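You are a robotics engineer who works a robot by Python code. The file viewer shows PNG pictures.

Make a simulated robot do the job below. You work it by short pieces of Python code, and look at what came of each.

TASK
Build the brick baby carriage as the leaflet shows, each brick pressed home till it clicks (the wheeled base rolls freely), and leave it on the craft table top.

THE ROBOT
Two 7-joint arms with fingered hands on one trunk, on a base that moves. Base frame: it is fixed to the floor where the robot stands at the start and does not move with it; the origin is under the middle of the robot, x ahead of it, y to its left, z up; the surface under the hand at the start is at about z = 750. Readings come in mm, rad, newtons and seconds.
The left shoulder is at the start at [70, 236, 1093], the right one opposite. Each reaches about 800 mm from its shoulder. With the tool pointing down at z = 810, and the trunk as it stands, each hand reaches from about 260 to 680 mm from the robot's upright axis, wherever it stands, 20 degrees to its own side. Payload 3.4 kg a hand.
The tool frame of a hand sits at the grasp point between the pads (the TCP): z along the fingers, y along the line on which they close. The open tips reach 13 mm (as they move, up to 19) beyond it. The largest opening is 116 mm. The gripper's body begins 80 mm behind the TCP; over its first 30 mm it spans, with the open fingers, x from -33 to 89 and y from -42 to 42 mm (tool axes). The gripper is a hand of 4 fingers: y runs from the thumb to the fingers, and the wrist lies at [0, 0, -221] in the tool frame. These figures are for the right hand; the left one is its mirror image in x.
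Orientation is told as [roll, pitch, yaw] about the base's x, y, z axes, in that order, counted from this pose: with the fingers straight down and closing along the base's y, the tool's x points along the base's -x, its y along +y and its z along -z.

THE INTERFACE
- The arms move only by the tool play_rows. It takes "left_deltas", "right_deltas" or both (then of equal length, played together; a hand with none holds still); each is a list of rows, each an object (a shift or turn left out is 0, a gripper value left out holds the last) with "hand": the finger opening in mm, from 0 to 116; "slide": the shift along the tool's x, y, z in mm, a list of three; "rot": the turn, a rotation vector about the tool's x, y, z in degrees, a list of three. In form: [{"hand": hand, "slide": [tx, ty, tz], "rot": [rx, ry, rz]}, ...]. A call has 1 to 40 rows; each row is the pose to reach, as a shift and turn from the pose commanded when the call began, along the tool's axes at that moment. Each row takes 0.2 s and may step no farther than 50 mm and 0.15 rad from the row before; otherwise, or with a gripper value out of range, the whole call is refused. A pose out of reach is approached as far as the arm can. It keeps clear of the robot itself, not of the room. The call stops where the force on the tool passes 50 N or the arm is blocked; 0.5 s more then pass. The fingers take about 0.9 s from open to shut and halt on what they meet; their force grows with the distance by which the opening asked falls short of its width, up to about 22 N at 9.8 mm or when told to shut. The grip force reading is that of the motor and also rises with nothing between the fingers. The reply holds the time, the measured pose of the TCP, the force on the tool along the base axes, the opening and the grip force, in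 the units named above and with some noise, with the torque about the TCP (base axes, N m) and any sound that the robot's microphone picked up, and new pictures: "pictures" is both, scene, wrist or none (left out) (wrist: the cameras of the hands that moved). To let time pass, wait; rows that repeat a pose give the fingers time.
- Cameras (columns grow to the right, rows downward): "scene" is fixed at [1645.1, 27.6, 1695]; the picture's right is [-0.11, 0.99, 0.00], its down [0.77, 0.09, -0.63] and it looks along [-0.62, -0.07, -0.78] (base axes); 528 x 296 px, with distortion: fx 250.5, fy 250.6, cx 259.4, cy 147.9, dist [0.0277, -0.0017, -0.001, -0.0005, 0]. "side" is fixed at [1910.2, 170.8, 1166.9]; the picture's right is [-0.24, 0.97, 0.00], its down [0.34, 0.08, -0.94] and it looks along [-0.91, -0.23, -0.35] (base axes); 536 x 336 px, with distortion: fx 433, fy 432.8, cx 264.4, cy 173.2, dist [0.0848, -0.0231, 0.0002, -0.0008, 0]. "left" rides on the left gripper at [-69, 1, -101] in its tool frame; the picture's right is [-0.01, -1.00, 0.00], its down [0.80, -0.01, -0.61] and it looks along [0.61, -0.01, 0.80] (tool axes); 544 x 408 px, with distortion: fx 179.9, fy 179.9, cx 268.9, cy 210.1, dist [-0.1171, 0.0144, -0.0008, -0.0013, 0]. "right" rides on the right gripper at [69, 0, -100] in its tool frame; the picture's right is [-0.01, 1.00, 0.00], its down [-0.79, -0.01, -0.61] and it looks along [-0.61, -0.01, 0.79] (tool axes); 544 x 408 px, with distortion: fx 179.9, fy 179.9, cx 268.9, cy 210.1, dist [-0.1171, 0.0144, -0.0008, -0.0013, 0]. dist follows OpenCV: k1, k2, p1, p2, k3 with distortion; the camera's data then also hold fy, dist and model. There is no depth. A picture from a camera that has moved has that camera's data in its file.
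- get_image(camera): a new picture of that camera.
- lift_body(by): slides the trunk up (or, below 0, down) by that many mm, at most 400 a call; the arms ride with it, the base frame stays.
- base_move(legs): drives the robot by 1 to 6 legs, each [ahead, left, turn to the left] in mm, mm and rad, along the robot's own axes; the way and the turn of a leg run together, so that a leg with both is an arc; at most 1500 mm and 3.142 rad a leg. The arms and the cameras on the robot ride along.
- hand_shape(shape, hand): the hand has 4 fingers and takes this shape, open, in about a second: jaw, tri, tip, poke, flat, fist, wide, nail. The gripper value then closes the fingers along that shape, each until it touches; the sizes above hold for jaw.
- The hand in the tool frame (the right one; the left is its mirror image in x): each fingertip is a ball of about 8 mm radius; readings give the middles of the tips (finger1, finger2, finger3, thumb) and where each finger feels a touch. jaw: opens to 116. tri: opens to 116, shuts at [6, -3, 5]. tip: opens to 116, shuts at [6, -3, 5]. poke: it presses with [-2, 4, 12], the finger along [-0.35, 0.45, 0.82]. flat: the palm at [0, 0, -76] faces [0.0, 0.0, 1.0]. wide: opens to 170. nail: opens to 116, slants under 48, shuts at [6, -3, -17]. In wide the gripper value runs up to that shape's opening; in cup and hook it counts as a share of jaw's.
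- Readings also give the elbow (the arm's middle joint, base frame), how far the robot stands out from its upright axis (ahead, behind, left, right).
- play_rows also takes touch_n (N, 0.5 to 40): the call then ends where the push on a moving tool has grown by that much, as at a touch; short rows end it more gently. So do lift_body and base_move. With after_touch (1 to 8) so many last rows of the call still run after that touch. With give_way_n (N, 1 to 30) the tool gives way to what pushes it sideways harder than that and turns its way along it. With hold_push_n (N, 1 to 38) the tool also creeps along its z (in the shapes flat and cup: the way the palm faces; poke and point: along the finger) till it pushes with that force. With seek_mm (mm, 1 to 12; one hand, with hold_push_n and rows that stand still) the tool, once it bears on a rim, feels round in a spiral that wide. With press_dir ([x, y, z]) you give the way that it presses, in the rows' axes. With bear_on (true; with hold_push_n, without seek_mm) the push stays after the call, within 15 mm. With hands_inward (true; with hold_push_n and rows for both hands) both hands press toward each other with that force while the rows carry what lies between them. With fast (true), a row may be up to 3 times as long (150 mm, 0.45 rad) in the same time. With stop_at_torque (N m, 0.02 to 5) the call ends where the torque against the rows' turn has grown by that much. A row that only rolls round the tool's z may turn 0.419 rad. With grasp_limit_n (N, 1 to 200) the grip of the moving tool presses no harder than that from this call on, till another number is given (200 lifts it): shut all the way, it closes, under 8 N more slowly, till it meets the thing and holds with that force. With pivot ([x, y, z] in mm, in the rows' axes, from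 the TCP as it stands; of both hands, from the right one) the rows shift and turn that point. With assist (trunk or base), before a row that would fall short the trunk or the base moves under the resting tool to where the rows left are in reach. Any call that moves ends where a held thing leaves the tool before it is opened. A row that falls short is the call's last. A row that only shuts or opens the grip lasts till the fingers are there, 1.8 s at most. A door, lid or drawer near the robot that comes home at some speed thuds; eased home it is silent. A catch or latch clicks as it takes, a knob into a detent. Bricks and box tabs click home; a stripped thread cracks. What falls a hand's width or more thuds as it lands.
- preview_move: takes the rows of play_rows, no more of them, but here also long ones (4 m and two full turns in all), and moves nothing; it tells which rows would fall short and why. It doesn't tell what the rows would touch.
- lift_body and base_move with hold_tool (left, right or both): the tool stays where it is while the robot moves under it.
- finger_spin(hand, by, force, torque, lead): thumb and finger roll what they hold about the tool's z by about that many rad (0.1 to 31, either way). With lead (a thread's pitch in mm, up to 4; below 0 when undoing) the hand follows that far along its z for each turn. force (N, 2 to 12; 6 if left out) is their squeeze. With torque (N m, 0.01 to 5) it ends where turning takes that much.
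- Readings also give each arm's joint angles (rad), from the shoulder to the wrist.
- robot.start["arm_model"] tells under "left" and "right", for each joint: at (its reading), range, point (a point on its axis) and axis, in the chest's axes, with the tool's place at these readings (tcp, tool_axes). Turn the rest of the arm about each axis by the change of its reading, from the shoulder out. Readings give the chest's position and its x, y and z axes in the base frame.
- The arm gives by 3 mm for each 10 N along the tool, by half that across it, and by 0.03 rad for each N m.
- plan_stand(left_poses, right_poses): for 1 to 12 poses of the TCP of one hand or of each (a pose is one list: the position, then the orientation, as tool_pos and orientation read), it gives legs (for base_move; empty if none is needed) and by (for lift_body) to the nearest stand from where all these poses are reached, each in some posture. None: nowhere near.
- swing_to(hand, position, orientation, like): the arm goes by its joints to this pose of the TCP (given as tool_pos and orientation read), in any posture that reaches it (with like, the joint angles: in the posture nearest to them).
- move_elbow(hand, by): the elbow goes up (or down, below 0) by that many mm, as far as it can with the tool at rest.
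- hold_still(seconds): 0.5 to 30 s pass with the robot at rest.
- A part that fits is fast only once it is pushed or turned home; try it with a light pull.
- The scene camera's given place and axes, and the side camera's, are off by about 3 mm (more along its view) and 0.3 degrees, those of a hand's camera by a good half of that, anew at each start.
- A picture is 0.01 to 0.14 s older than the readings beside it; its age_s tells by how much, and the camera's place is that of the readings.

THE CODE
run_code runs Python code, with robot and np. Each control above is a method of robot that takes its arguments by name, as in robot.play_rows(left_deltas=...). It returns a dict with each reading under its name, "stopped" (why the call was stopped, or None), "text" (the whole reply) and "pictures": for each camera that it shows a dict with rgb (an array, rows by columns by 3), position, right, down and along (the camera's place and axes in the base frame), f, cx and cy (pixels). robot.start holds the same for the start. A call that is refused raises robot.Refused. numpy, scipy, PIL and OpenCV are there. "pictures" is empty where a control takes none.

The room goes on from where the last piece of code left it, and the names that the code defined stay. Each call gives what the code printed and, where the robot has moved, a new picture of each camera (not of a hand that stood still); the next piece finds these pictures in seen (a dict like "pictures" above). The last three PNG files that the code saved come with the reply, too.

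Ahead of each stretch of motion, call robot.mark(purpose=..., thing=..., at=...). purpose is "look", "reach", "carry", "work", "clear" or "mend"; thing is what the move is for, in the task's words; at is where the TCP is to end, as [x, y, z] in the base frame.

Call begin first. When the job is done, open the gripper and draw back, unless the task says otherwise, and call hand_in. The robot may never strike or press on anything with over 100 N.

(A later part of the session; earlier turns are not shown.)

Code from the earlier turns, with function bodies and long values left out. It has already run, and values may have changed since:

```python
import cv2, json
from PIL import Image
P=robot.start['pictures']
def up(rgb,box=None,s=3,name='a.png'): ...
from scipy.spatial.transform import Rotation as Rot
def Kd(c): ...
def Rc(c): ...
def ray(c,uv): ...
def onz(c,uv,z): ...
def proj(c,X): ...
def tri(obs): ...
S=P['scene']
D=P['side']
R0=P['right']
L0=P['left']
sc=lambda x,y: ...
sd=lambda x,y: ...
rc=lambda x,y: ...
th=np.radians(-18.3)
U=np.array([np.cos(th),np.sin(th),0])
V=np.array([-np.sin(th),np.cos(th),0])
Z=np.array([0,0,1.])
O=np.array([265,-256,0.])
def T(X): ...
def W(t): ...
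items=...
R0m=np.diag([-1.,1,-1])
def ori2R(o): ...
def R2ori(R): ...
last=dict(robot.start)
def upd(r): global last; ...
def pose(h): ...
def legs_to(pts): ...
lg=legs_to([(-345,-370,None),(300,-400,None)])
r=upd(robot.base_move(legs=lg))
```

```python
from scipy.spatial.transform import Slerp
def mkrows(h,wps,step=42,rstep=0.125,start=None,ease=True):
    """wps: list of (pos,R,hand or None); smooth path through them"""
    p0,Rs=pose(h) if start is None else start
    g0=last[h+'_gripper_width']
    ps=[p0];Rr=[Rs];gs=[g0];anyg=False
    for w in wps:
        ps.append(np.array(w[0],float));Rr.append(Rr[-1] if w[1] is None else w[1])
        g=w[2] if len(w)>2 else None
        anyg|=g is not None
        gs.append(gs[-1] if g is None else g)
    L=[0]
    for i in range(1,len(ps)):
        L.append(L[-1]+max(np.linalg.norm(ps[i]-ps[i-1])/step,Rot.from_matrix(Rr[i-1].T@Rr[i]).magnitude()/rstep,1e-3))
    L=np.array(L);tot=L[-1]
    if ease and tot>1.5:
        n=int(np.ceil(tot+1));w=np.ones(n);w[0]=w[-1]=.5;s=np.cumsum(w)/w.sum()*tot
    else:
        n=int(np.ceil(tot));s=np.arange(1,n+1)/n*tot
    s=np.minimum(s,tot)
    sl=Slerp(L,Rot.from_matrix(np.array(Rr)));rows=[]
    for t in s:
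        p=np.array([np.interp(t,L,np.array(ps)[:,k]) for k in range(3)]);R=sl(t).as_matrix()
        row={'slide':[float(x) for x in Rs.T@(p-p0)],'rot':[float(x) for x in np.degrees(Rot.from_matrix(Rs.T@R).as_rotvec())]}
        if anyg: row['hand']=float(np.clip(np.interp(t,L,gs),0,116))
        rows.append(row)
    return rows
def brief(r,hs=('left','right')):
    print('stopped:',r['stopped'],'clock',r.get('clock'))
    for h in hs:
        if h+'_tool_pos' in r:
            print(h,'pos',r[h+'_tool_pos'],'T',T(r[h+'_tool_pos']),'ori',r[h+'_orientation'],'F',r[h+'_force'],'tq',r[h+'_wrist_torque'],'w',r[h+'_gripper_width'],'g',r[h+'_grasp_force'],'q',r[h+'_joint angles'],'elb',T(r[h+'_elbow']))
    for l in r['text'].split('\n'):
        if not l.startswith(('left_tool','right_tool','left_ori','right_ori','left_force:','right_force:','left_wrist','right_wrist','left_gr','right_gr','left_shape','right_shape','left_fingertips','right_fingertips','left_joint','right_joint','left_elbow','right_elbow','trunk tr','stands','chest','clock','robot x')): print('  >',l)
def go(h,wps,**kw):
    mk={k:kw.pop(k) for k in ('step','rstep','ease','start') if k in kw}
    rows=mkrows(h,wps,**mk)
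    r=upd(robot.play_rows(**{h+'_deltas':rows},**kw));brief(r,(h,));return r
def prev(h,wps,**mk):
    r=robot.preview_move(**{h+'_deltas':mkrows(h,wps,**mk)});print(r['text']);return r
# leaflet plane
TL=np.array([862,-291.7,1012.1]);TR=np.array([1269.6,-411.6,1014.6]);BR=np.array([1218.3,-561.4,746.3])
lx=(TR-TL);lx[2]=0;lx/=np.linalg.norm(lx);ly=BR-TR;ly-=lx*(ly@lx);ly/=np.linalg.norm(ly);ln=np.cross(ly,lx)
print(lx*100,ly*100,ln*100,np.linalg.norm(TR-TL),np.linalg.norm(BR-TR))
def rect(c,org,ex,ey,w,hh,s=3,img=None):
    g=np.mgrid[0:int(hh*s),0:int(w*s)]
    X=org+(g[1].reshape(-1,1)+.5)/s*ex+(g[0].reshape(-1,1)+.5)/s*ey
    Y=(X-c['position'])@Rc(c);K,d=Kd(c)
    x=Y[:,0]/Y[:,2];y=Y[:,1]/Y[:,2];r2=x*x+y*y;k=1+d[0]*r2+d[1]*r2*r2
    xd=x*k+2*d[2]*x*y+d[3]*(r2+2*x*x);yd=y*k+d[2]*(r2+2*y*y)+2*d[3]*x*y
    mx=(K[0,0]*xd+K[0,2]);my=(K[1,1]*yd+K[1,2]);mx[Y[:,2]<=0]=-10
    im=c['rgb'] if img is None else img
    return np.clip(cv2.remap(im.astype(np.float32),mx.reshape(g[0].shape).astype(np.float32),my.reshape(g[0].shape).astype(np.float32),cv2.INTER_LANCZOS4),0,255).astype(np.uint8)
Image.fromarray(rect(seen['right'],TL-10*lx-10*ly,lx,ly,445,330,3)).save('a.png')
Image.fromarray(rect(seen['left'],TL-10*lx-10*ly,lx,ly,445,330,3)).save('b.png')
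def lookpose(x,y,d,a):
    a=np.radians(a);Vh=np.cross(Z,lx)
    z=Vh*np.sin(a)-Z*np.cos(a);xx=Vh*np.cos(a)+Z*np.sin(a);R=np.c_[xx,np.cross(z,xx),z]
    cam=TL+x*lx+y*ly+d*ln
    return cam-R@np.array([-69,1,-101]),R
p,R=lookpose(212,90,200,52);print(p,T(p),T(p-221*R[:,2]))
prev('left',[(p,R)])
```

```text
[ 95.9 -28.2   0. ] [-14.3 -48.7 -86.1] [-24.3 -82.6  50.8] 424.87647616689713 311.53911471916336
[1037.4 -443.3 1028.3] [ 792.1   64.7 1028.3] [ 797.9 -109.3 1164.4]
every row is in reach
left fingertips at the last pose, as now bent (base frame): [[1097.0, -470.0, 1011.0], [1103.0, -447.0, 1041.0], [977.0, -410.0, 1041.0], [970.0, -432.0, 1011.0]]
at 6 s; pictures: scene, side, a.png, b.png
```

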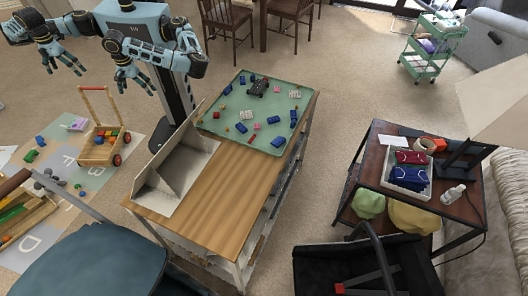

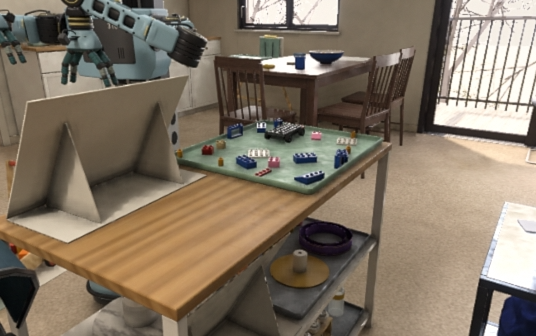

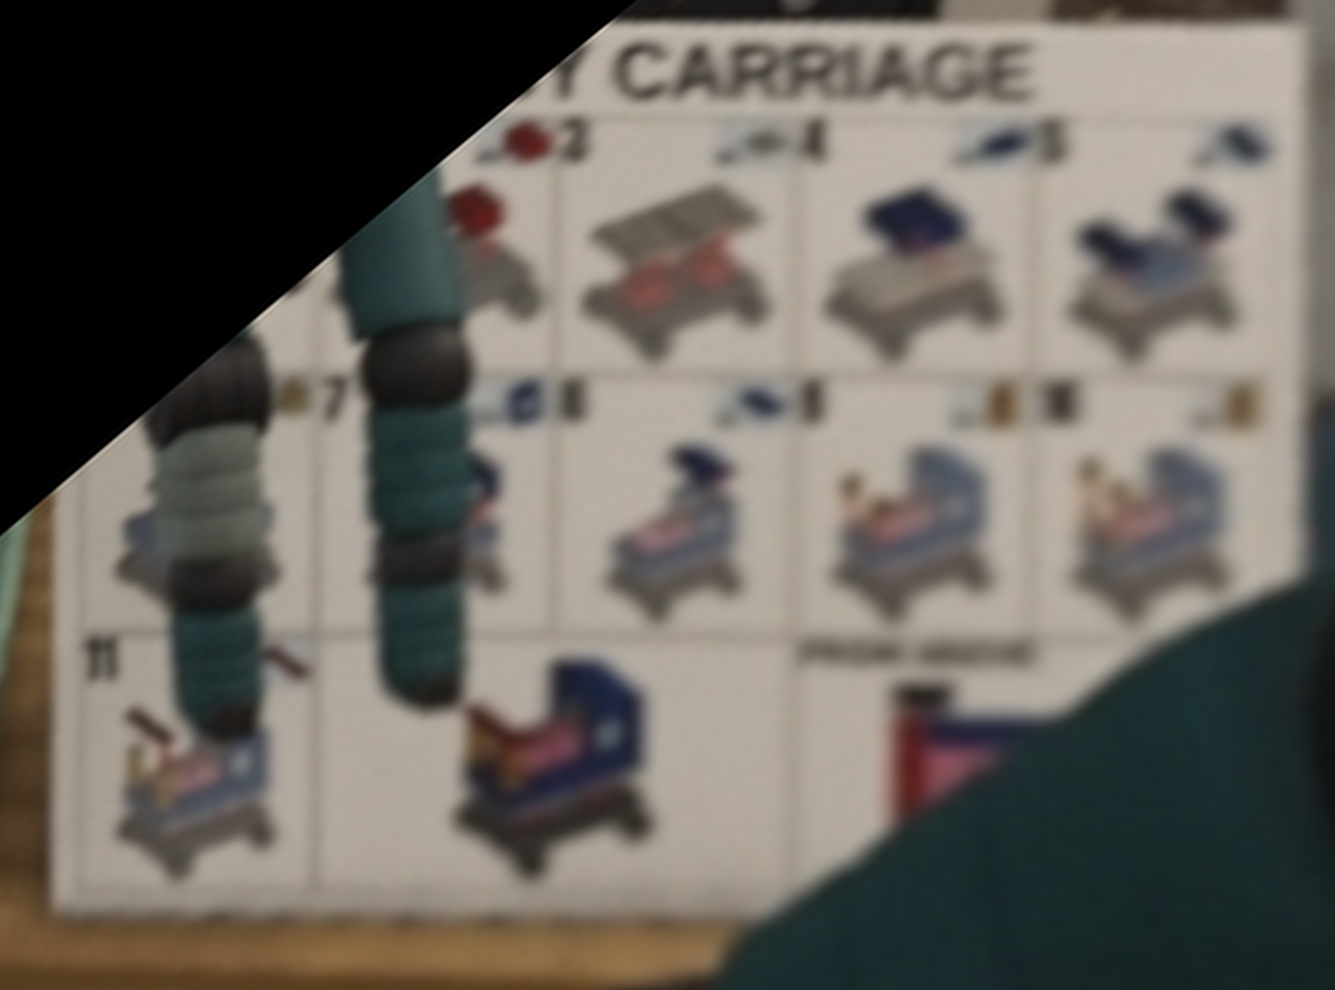

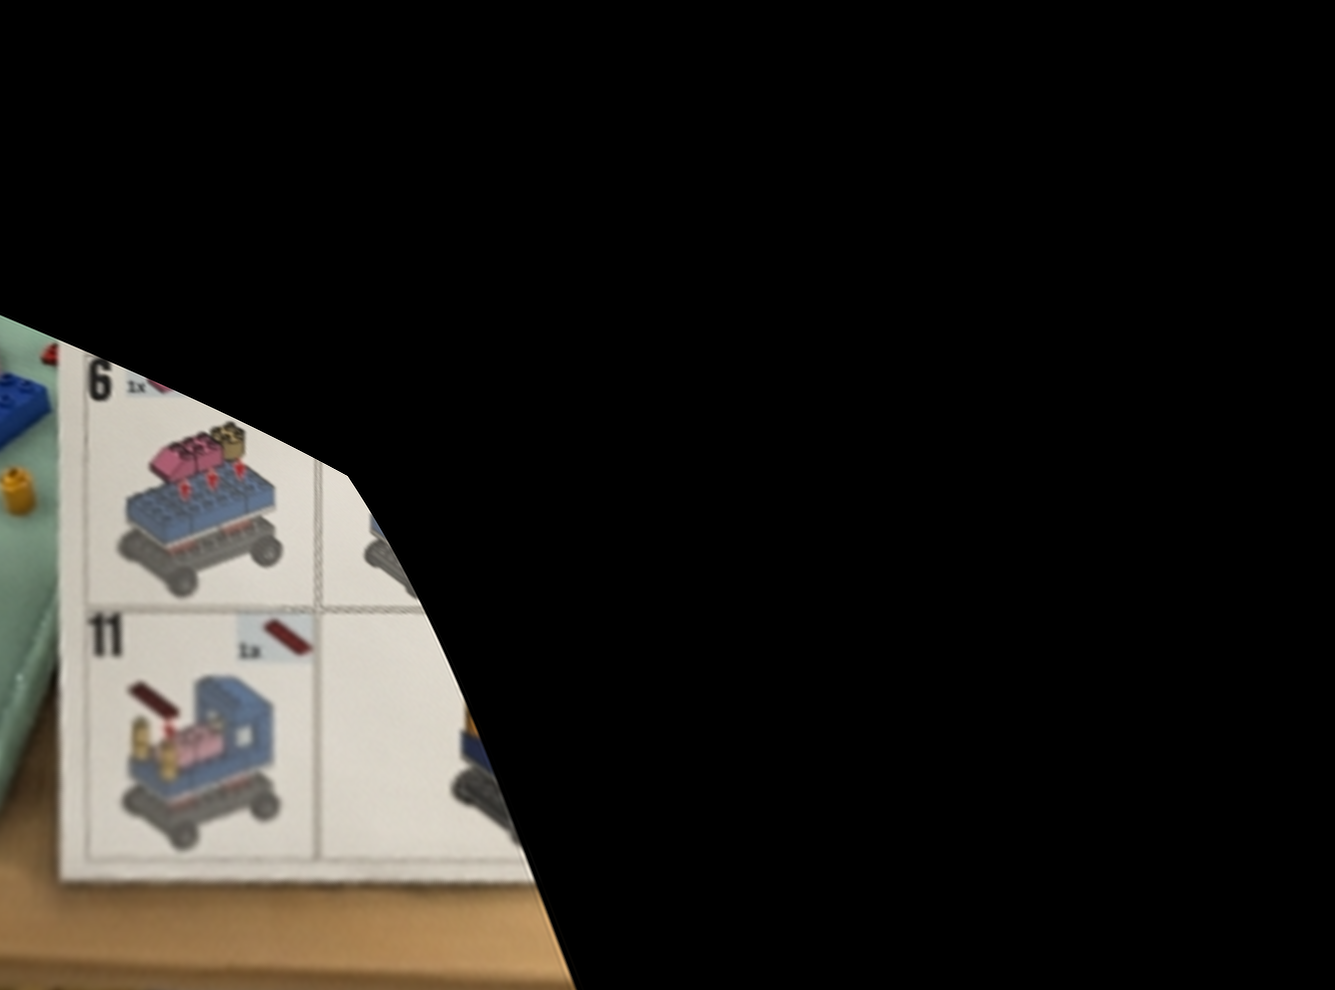

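```python
p,R=lookpose(205,95,175,58)
prev('left',[(p,R)])
robot.mark(purpose='look',thing='leaflet',at=list(p))
r=go('left',[(p,R)])
def grab(cam,n=6):
    cs=[robot.get_image(camera=cam) for i in range(n)]
    cs=[c['pictures'][cam] if 'pictures' in c else c for c in cs]
    c=dict(cs[-1]);c['rgb']=np.mean([x['rgb'].astype(np.float32) for x in cs],0)
    for k in ('position','right','down','along'): c[k]=np.mean([x[k] for x in cs],0)
    return c
LF1=grab('left')
Image.fromarray(rect(LF1,TL-10*lx-10*ly,lx,ly,445,300,4)).save('a.png')
```

```text
every row is in reach
left fingertips at the last pose, as now bent (base frame): [[1096.0, -447.0, 1007.0], [1102.0, -428.0, 1039.0], [975.0, -391.0, 1038.0], [969.0, -410.0, 1006.0]]
stopped: None clock 11.1
left pos [1033.9, -422.5, 1025.5] T [ 782.3   83.3 1025.5] ori [0.003, 1.016, -1.853] F [-0.8, -0.8, 0.7] tq [-0.02, 0.01, -0.01] w 115.9 g 0.1 q [2.08, 0.246, -2.283, 1.199, -1.803, 1.724, -2.698] elb [ 496.6  -24.6 1210.4]
  > left joints allow a turn about the tool's z of: [0.175, -5.76]
at 11 s; pictures: scene, left, side, a.png
```

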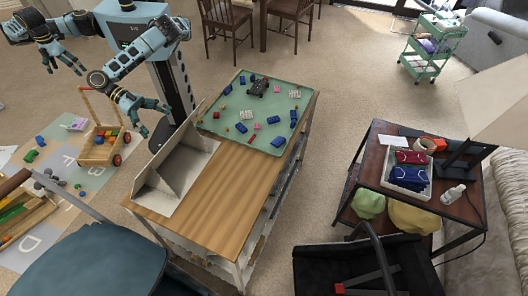

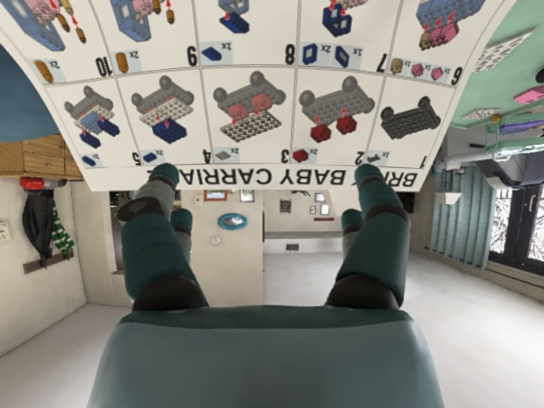

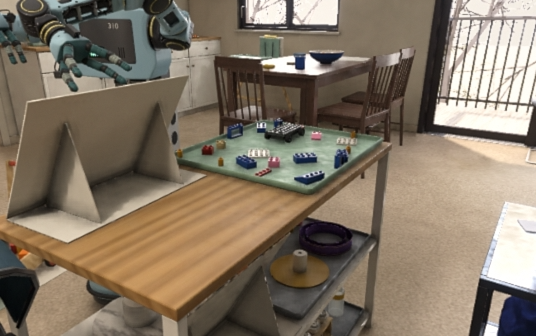

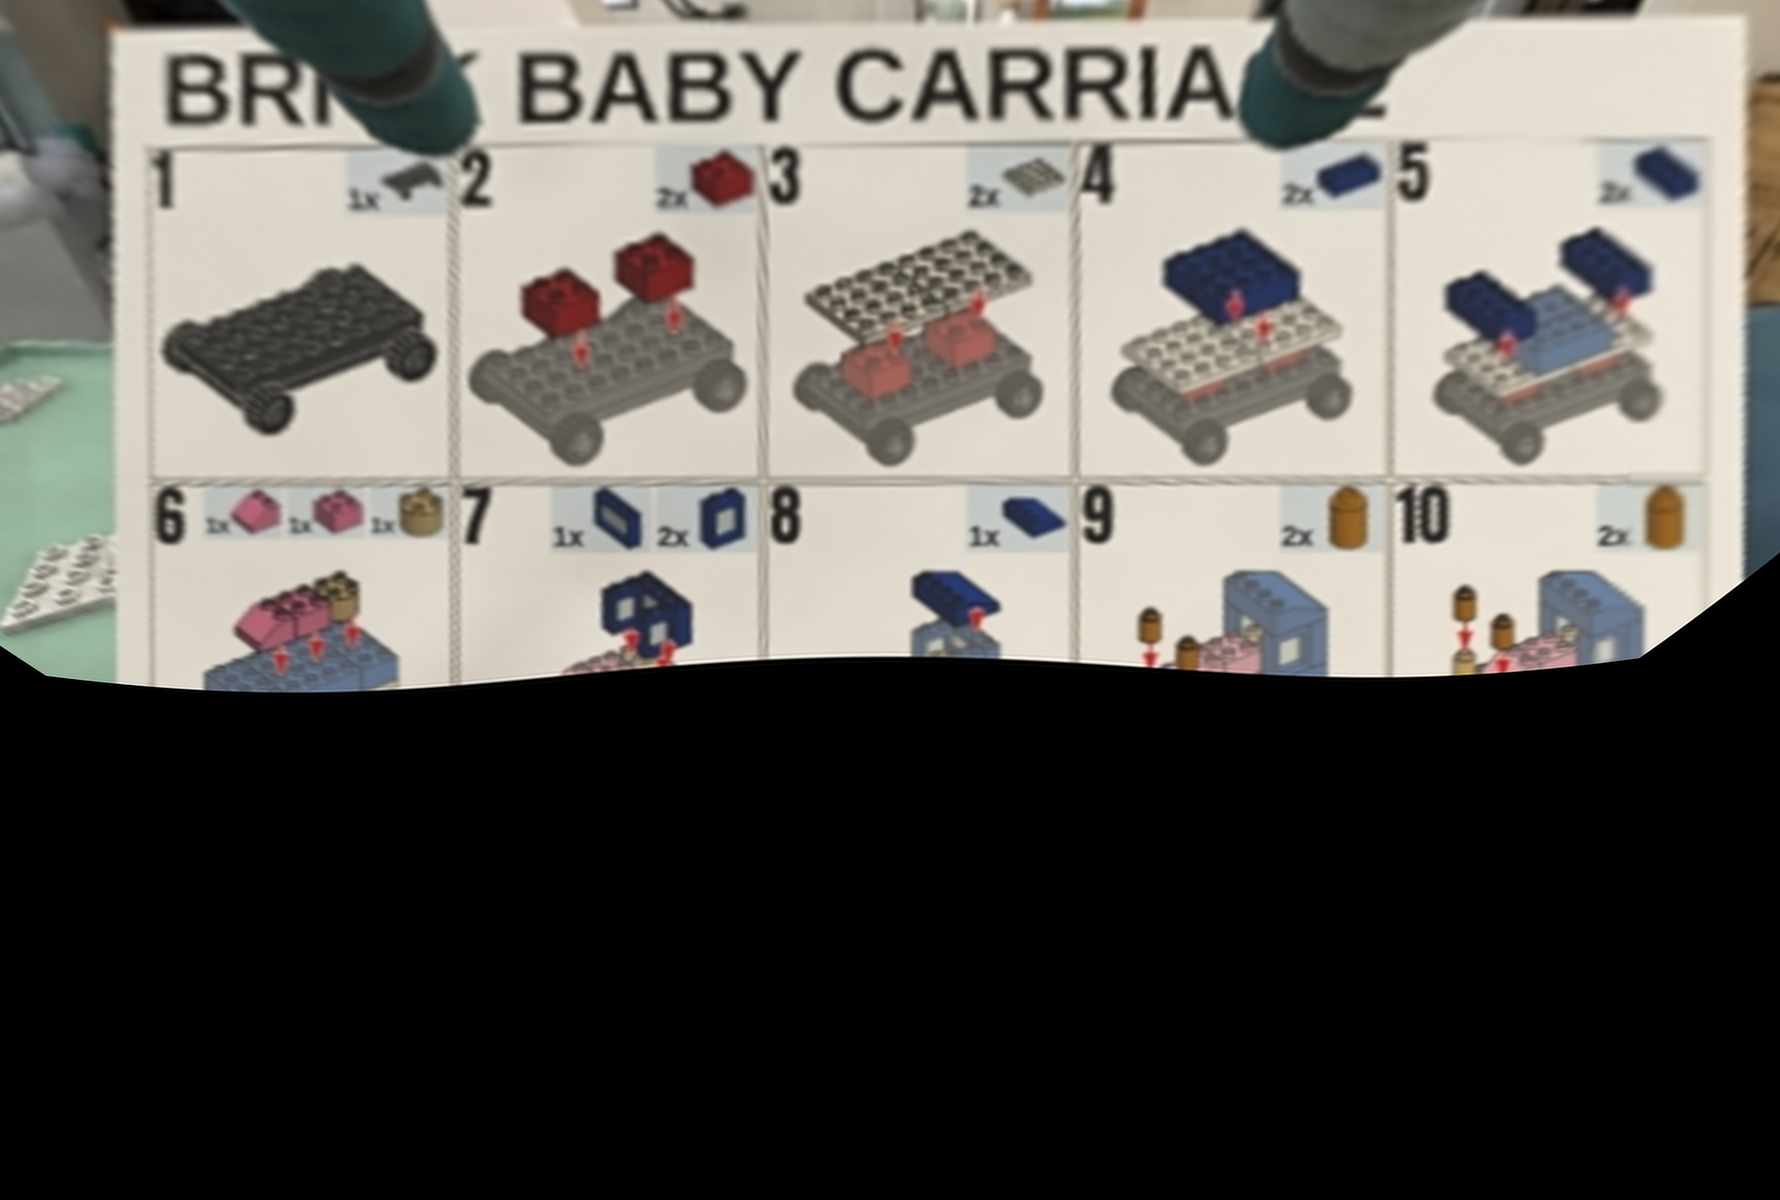

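```python
p,R=lookpose(205,178,170,58)
robot.mark(purpose='look',thing='leaflet',at=list(p))
r=go('left',[(p,R)])
LF2=grab('left')
Image.fromarray(rect(LF1,TL+100*lx+25*ly,lx,ly,170,90,10)).save('a.png')
Image.fromarray(rect(LF2,TL+20*lx+105*ly,lx,ly,245,135,7)).save('b.png')
Image.fromarray(rect(LF2,TL+175*lx+105*ly,lx,ly,245,135,7)).save('c.png')
```

```text
stopped: None clock 12.3
left pos [1026.2, -459.2, 948.9] T [786.5  46.1 948.9] ori [0.001, 1.018, -1.853] F [-0.9, 0.3, 0.1] tq [0.02, 0.04, 0.01] w 115.9 g 0.0 q [1.937, 0.161, -2.29, 1.199, -1.813, 1.712, -2.532] elb [ 521.1  -42.3 1174.4]
  > left joints allow a turn about the tool's z of: [0.349, -5.76]
at 12 s; pictures: scene, left, side, a.png, b.png, c.png
```

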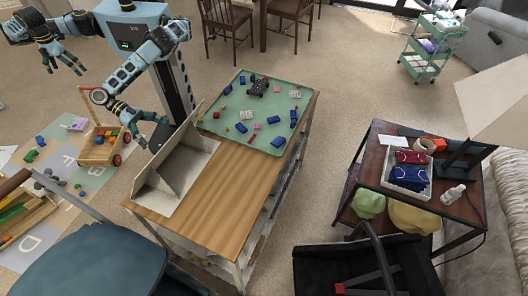

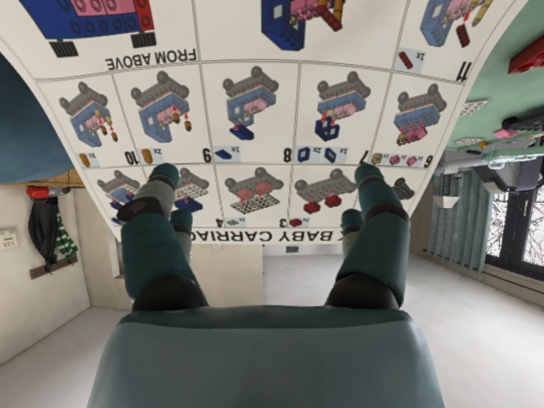

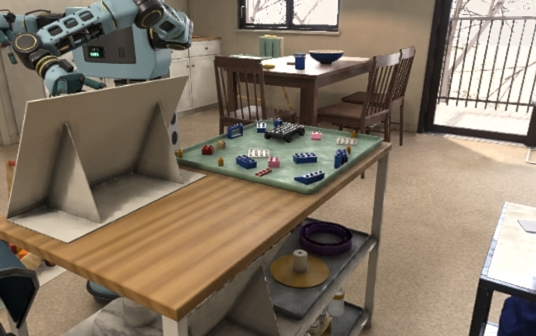

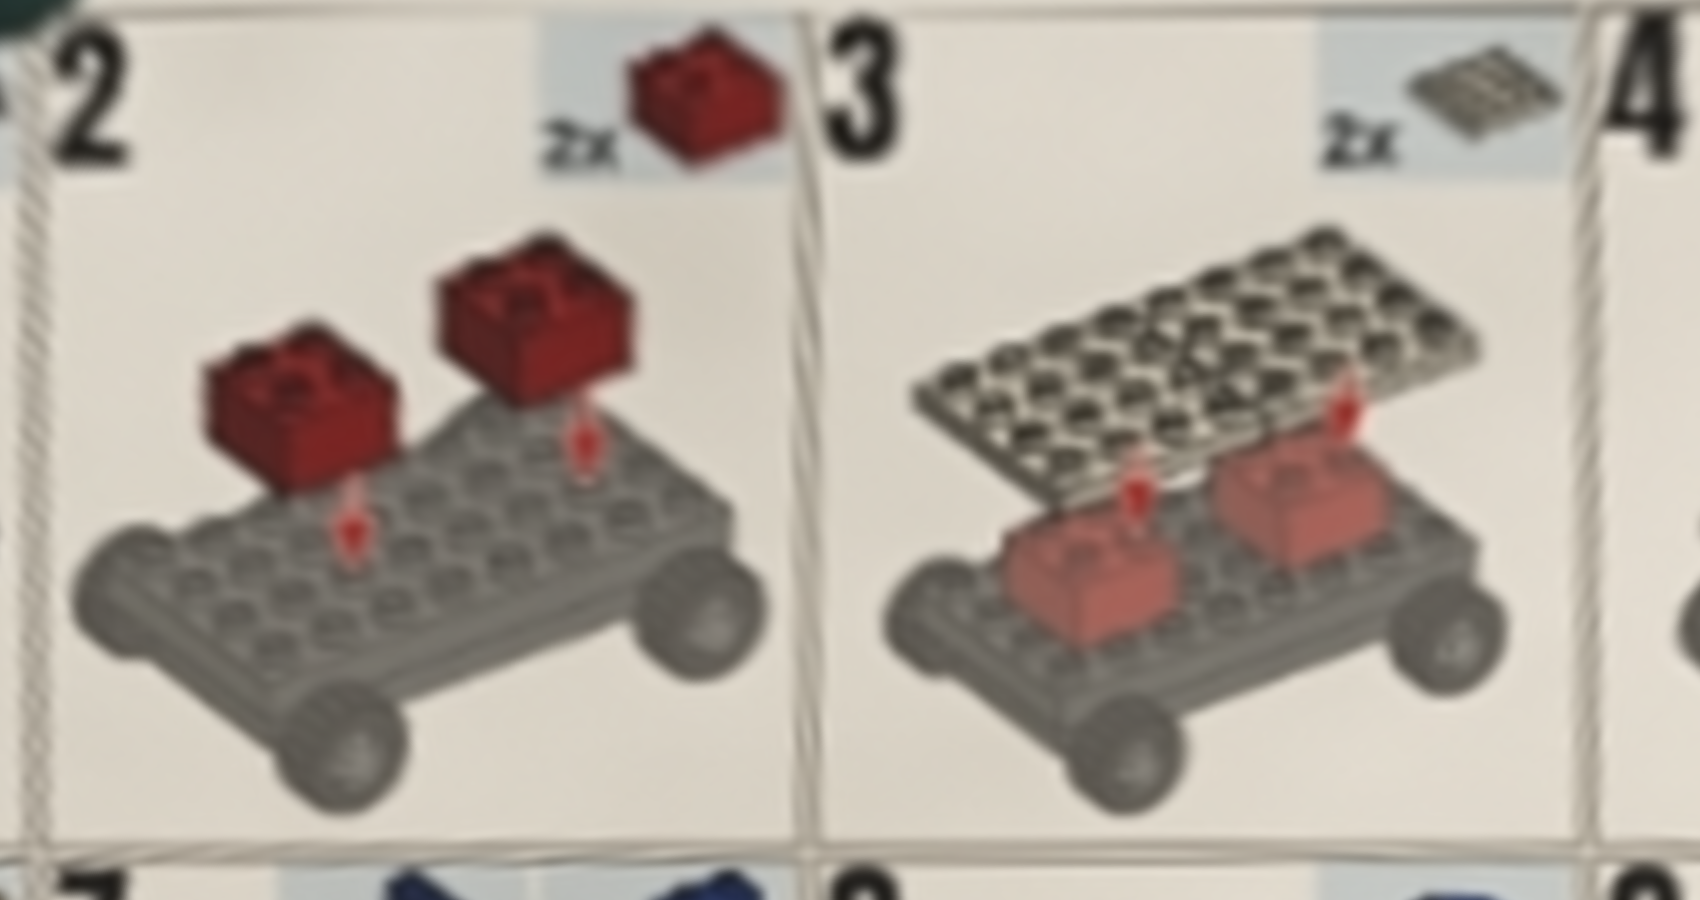

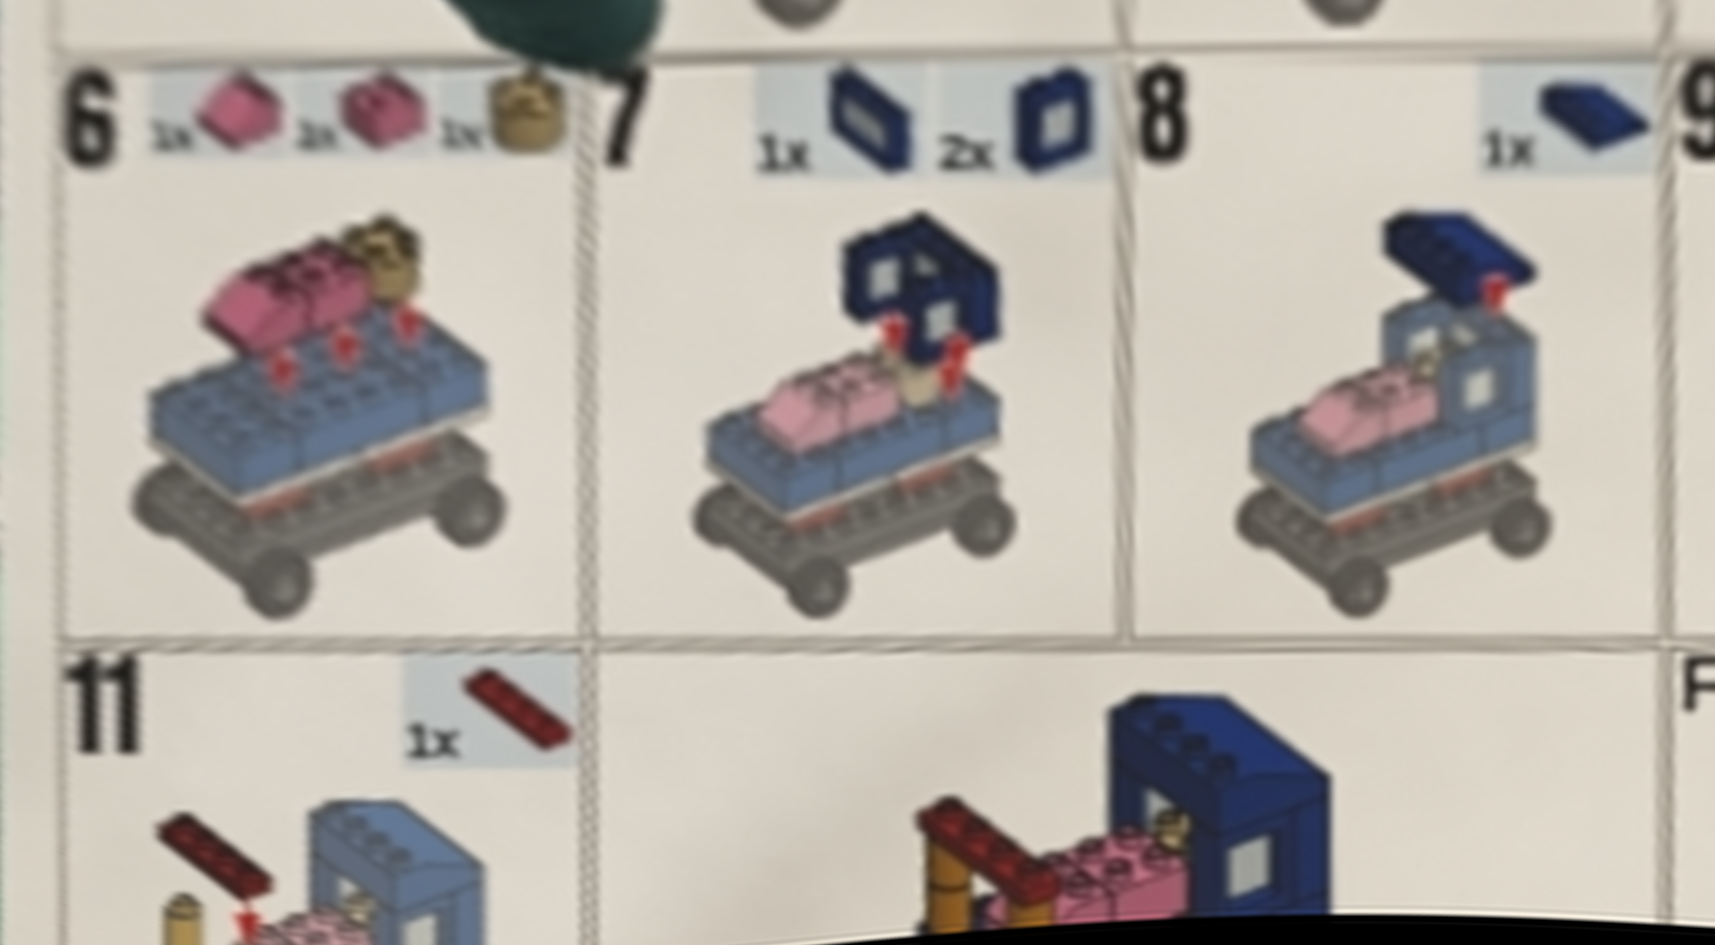

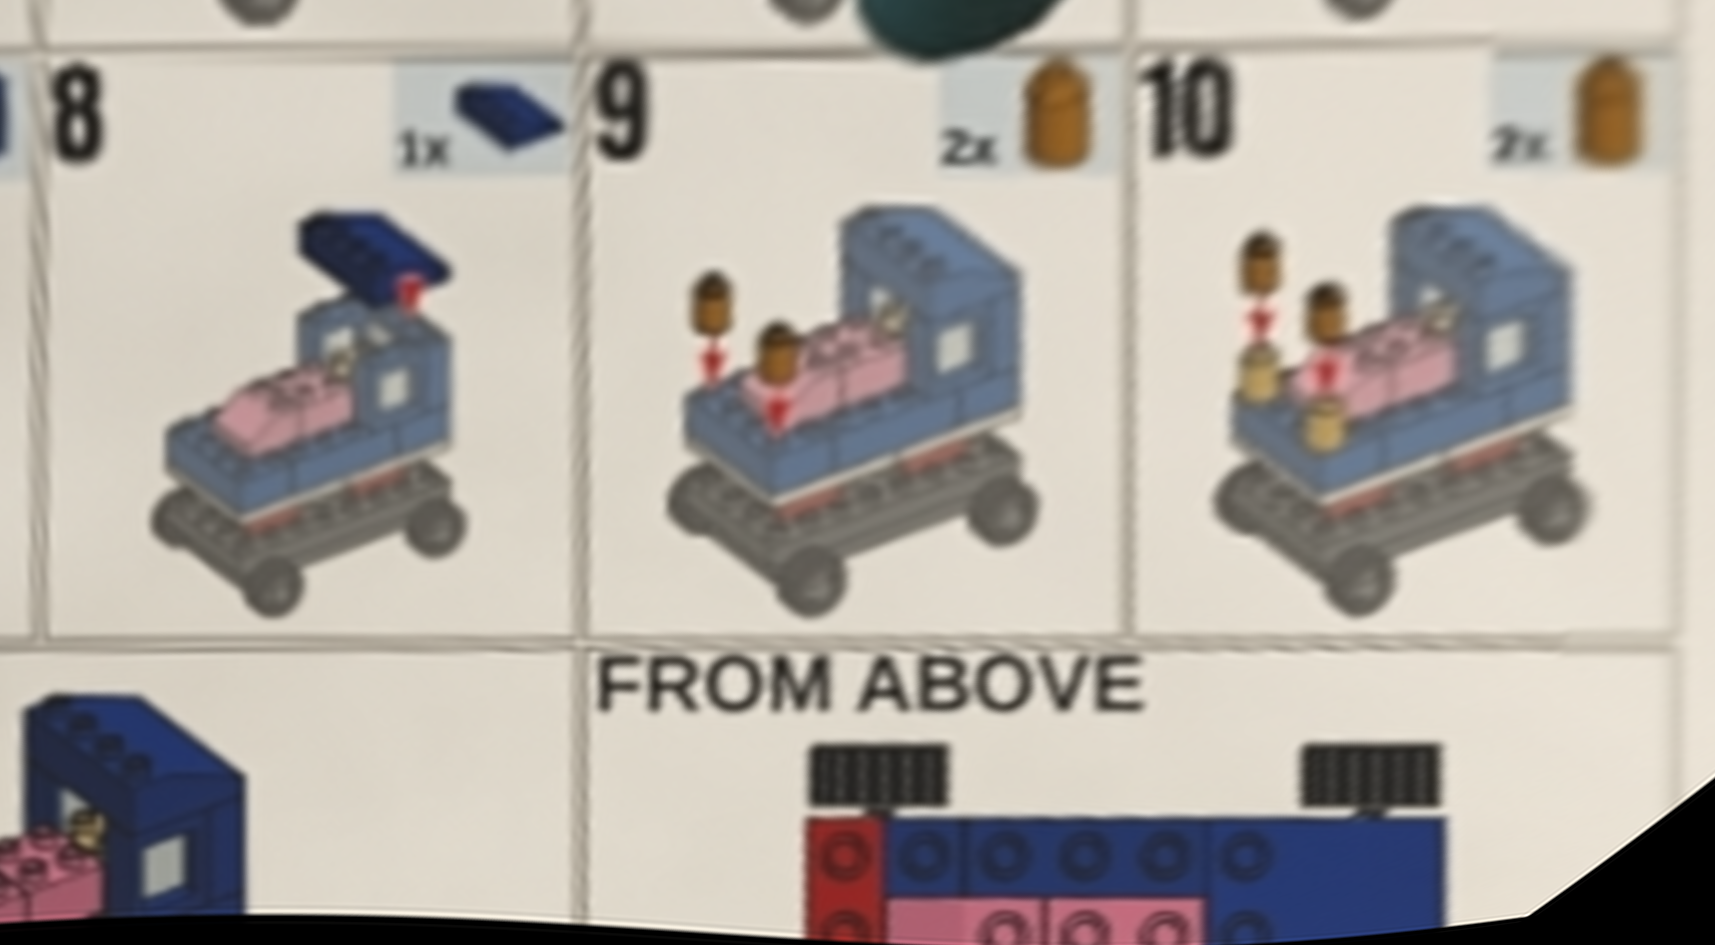

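```python
Image.fromarray(rect(LF1,TL+255*lx+25*ly,lx,ly,170,90,9)).save('a.png')
from scipy.optimize import least_squares
AM=robot.start['arm_model']
def fk(h,q):
    m=AM[h];R=np.eye(3);t=np.zeros(3);pts=[]
    for a,p,q0,qq in zip(m['axis'],m['point'],m['at'],q):
        a=np.array(a);p=np.array(p);pts.append(R@p+t)
        Ri=Rot.from_rotvec(a/np.linalg.norm(a)*(qq-q0)).as_matrix()
        t=R@(p-Ri@p)+t;R=R@Ri
    return R@np.array(m['tcp'])+t,R@np.array(m['tool_axes']).T,np.array(pts)
q=np.array(last['left_joint angles']);p,R,pts=fk('left',q)
Cx=np.array(last['chest axes']).T
print(Cx@p+last['chest position'],last['left_tool_pos'],np.degrees(Rot.from_matrix((Cx@R).T@pose('left')[1]).magnitude()))
for e in [0.035,0.2,0.4,0.6,1,2,2.51]:
    qq=q.copy();qq[3]=e;pts=fk('left',qq)[2];print(e,np.linalg.norm(pts[5]-pts[1]))
print(robot.plan_stand(left_poses=[list(W([u,v,765]))+[0,0,0] for u,v in [(469,453),(325,478),(18,398),(126,187),(104,73),(361,81),(502,33),(220,36)]])['text'])
```

```text
[1023.9 -458.5  949.1] [1026.2, -459.2, 948.9] 0.2474415608019173
0.035 578.0319586882558
0.2 579.9714002297907
0.4 577.0478456345754
0.6 568.3742638703726
1 534.1837632204214
2 361.00958849001995
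2.51 235.54142332489587
legs: None
by: None
at 12 s; pictures: scene, side, a.png
```

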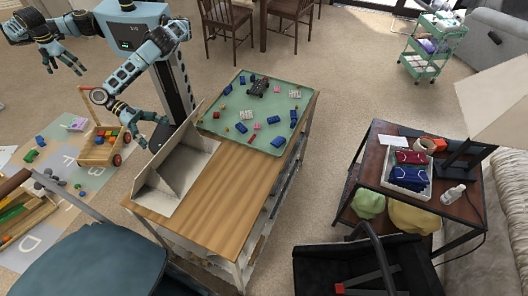

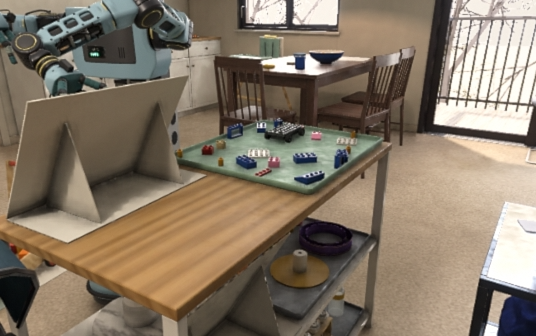

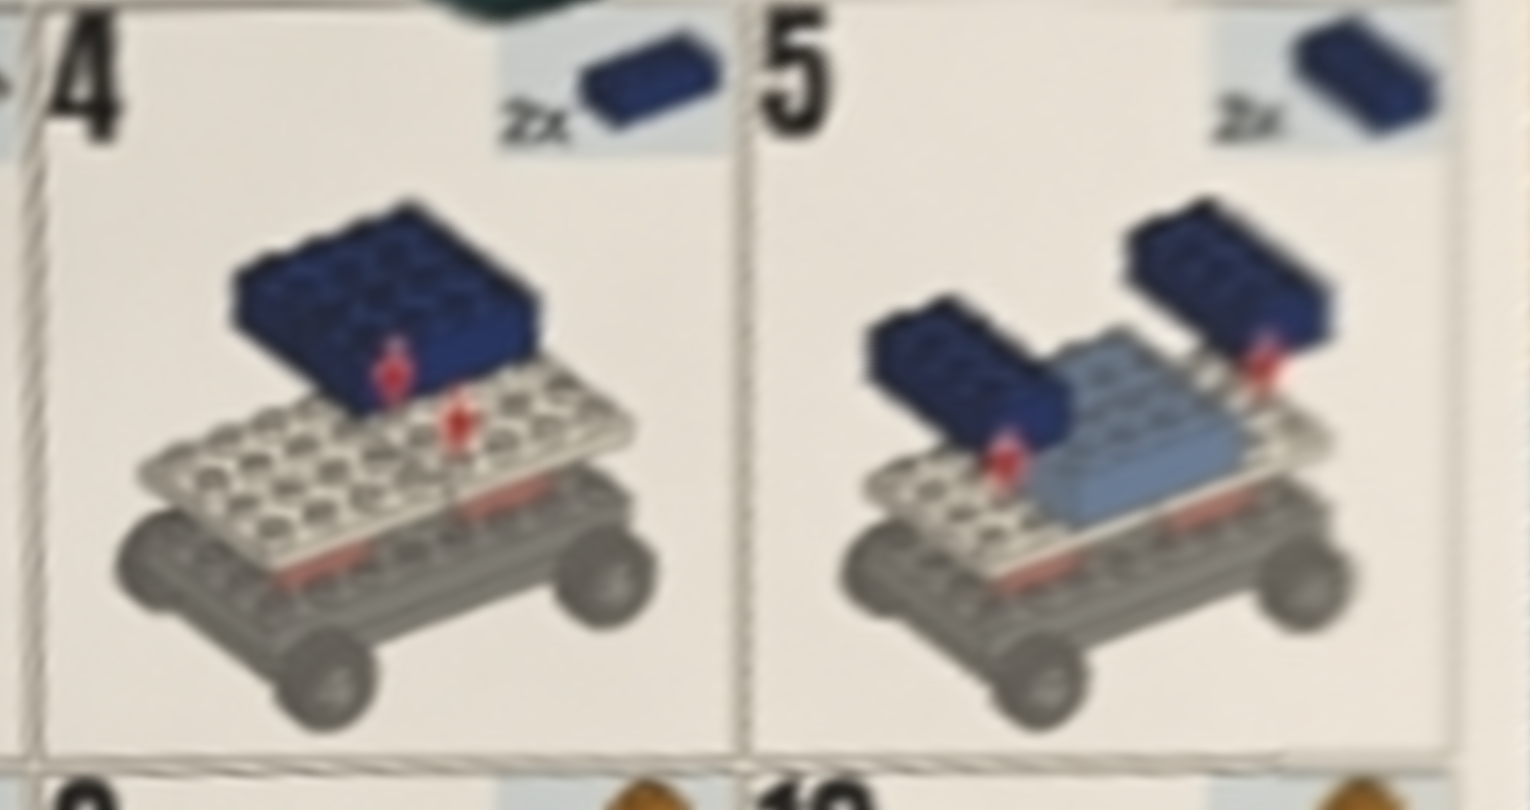

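```python
import time
x0,y0,h0=last['robot x, y, heading']
t0=time.time()
for a in [100,200,300,400,500,600]:
    s=''
    for l in [-200,-100,0,100,200,300,400,500,600,700,800]:
        r=robot.plan_stand(left_poses=[[x0+a,y0+l,765,0,0,0]])
        s+=('  ok  ' if (r['legs']==[] and not r['by']) else (' b%+4d'%r['by'] if r['legs']==[] else '  --  '))
    print(a,s)
print(time.time()-t0)
```

```text
100   --   b+100 b+100 b+100 b+200 b+200 b+100  ok    ok   b-100  --  
200   --    ok    ok   b+100 b+100 b+100  ok    ok    ok    --    --  
300   --    ok    ok    ok    ok    ok    ok    ok    ok    --    --  
400   --    --    ok    ok    ok    ok    ok    ok    --    --    --  
500   --    --    --    ok    ok    ok   b-100  --    --    --    --  
600   --    --    --    --    --    --    --    --    --    --    --  
31.842629432678223
at 12 s; pictures: scene, side
```

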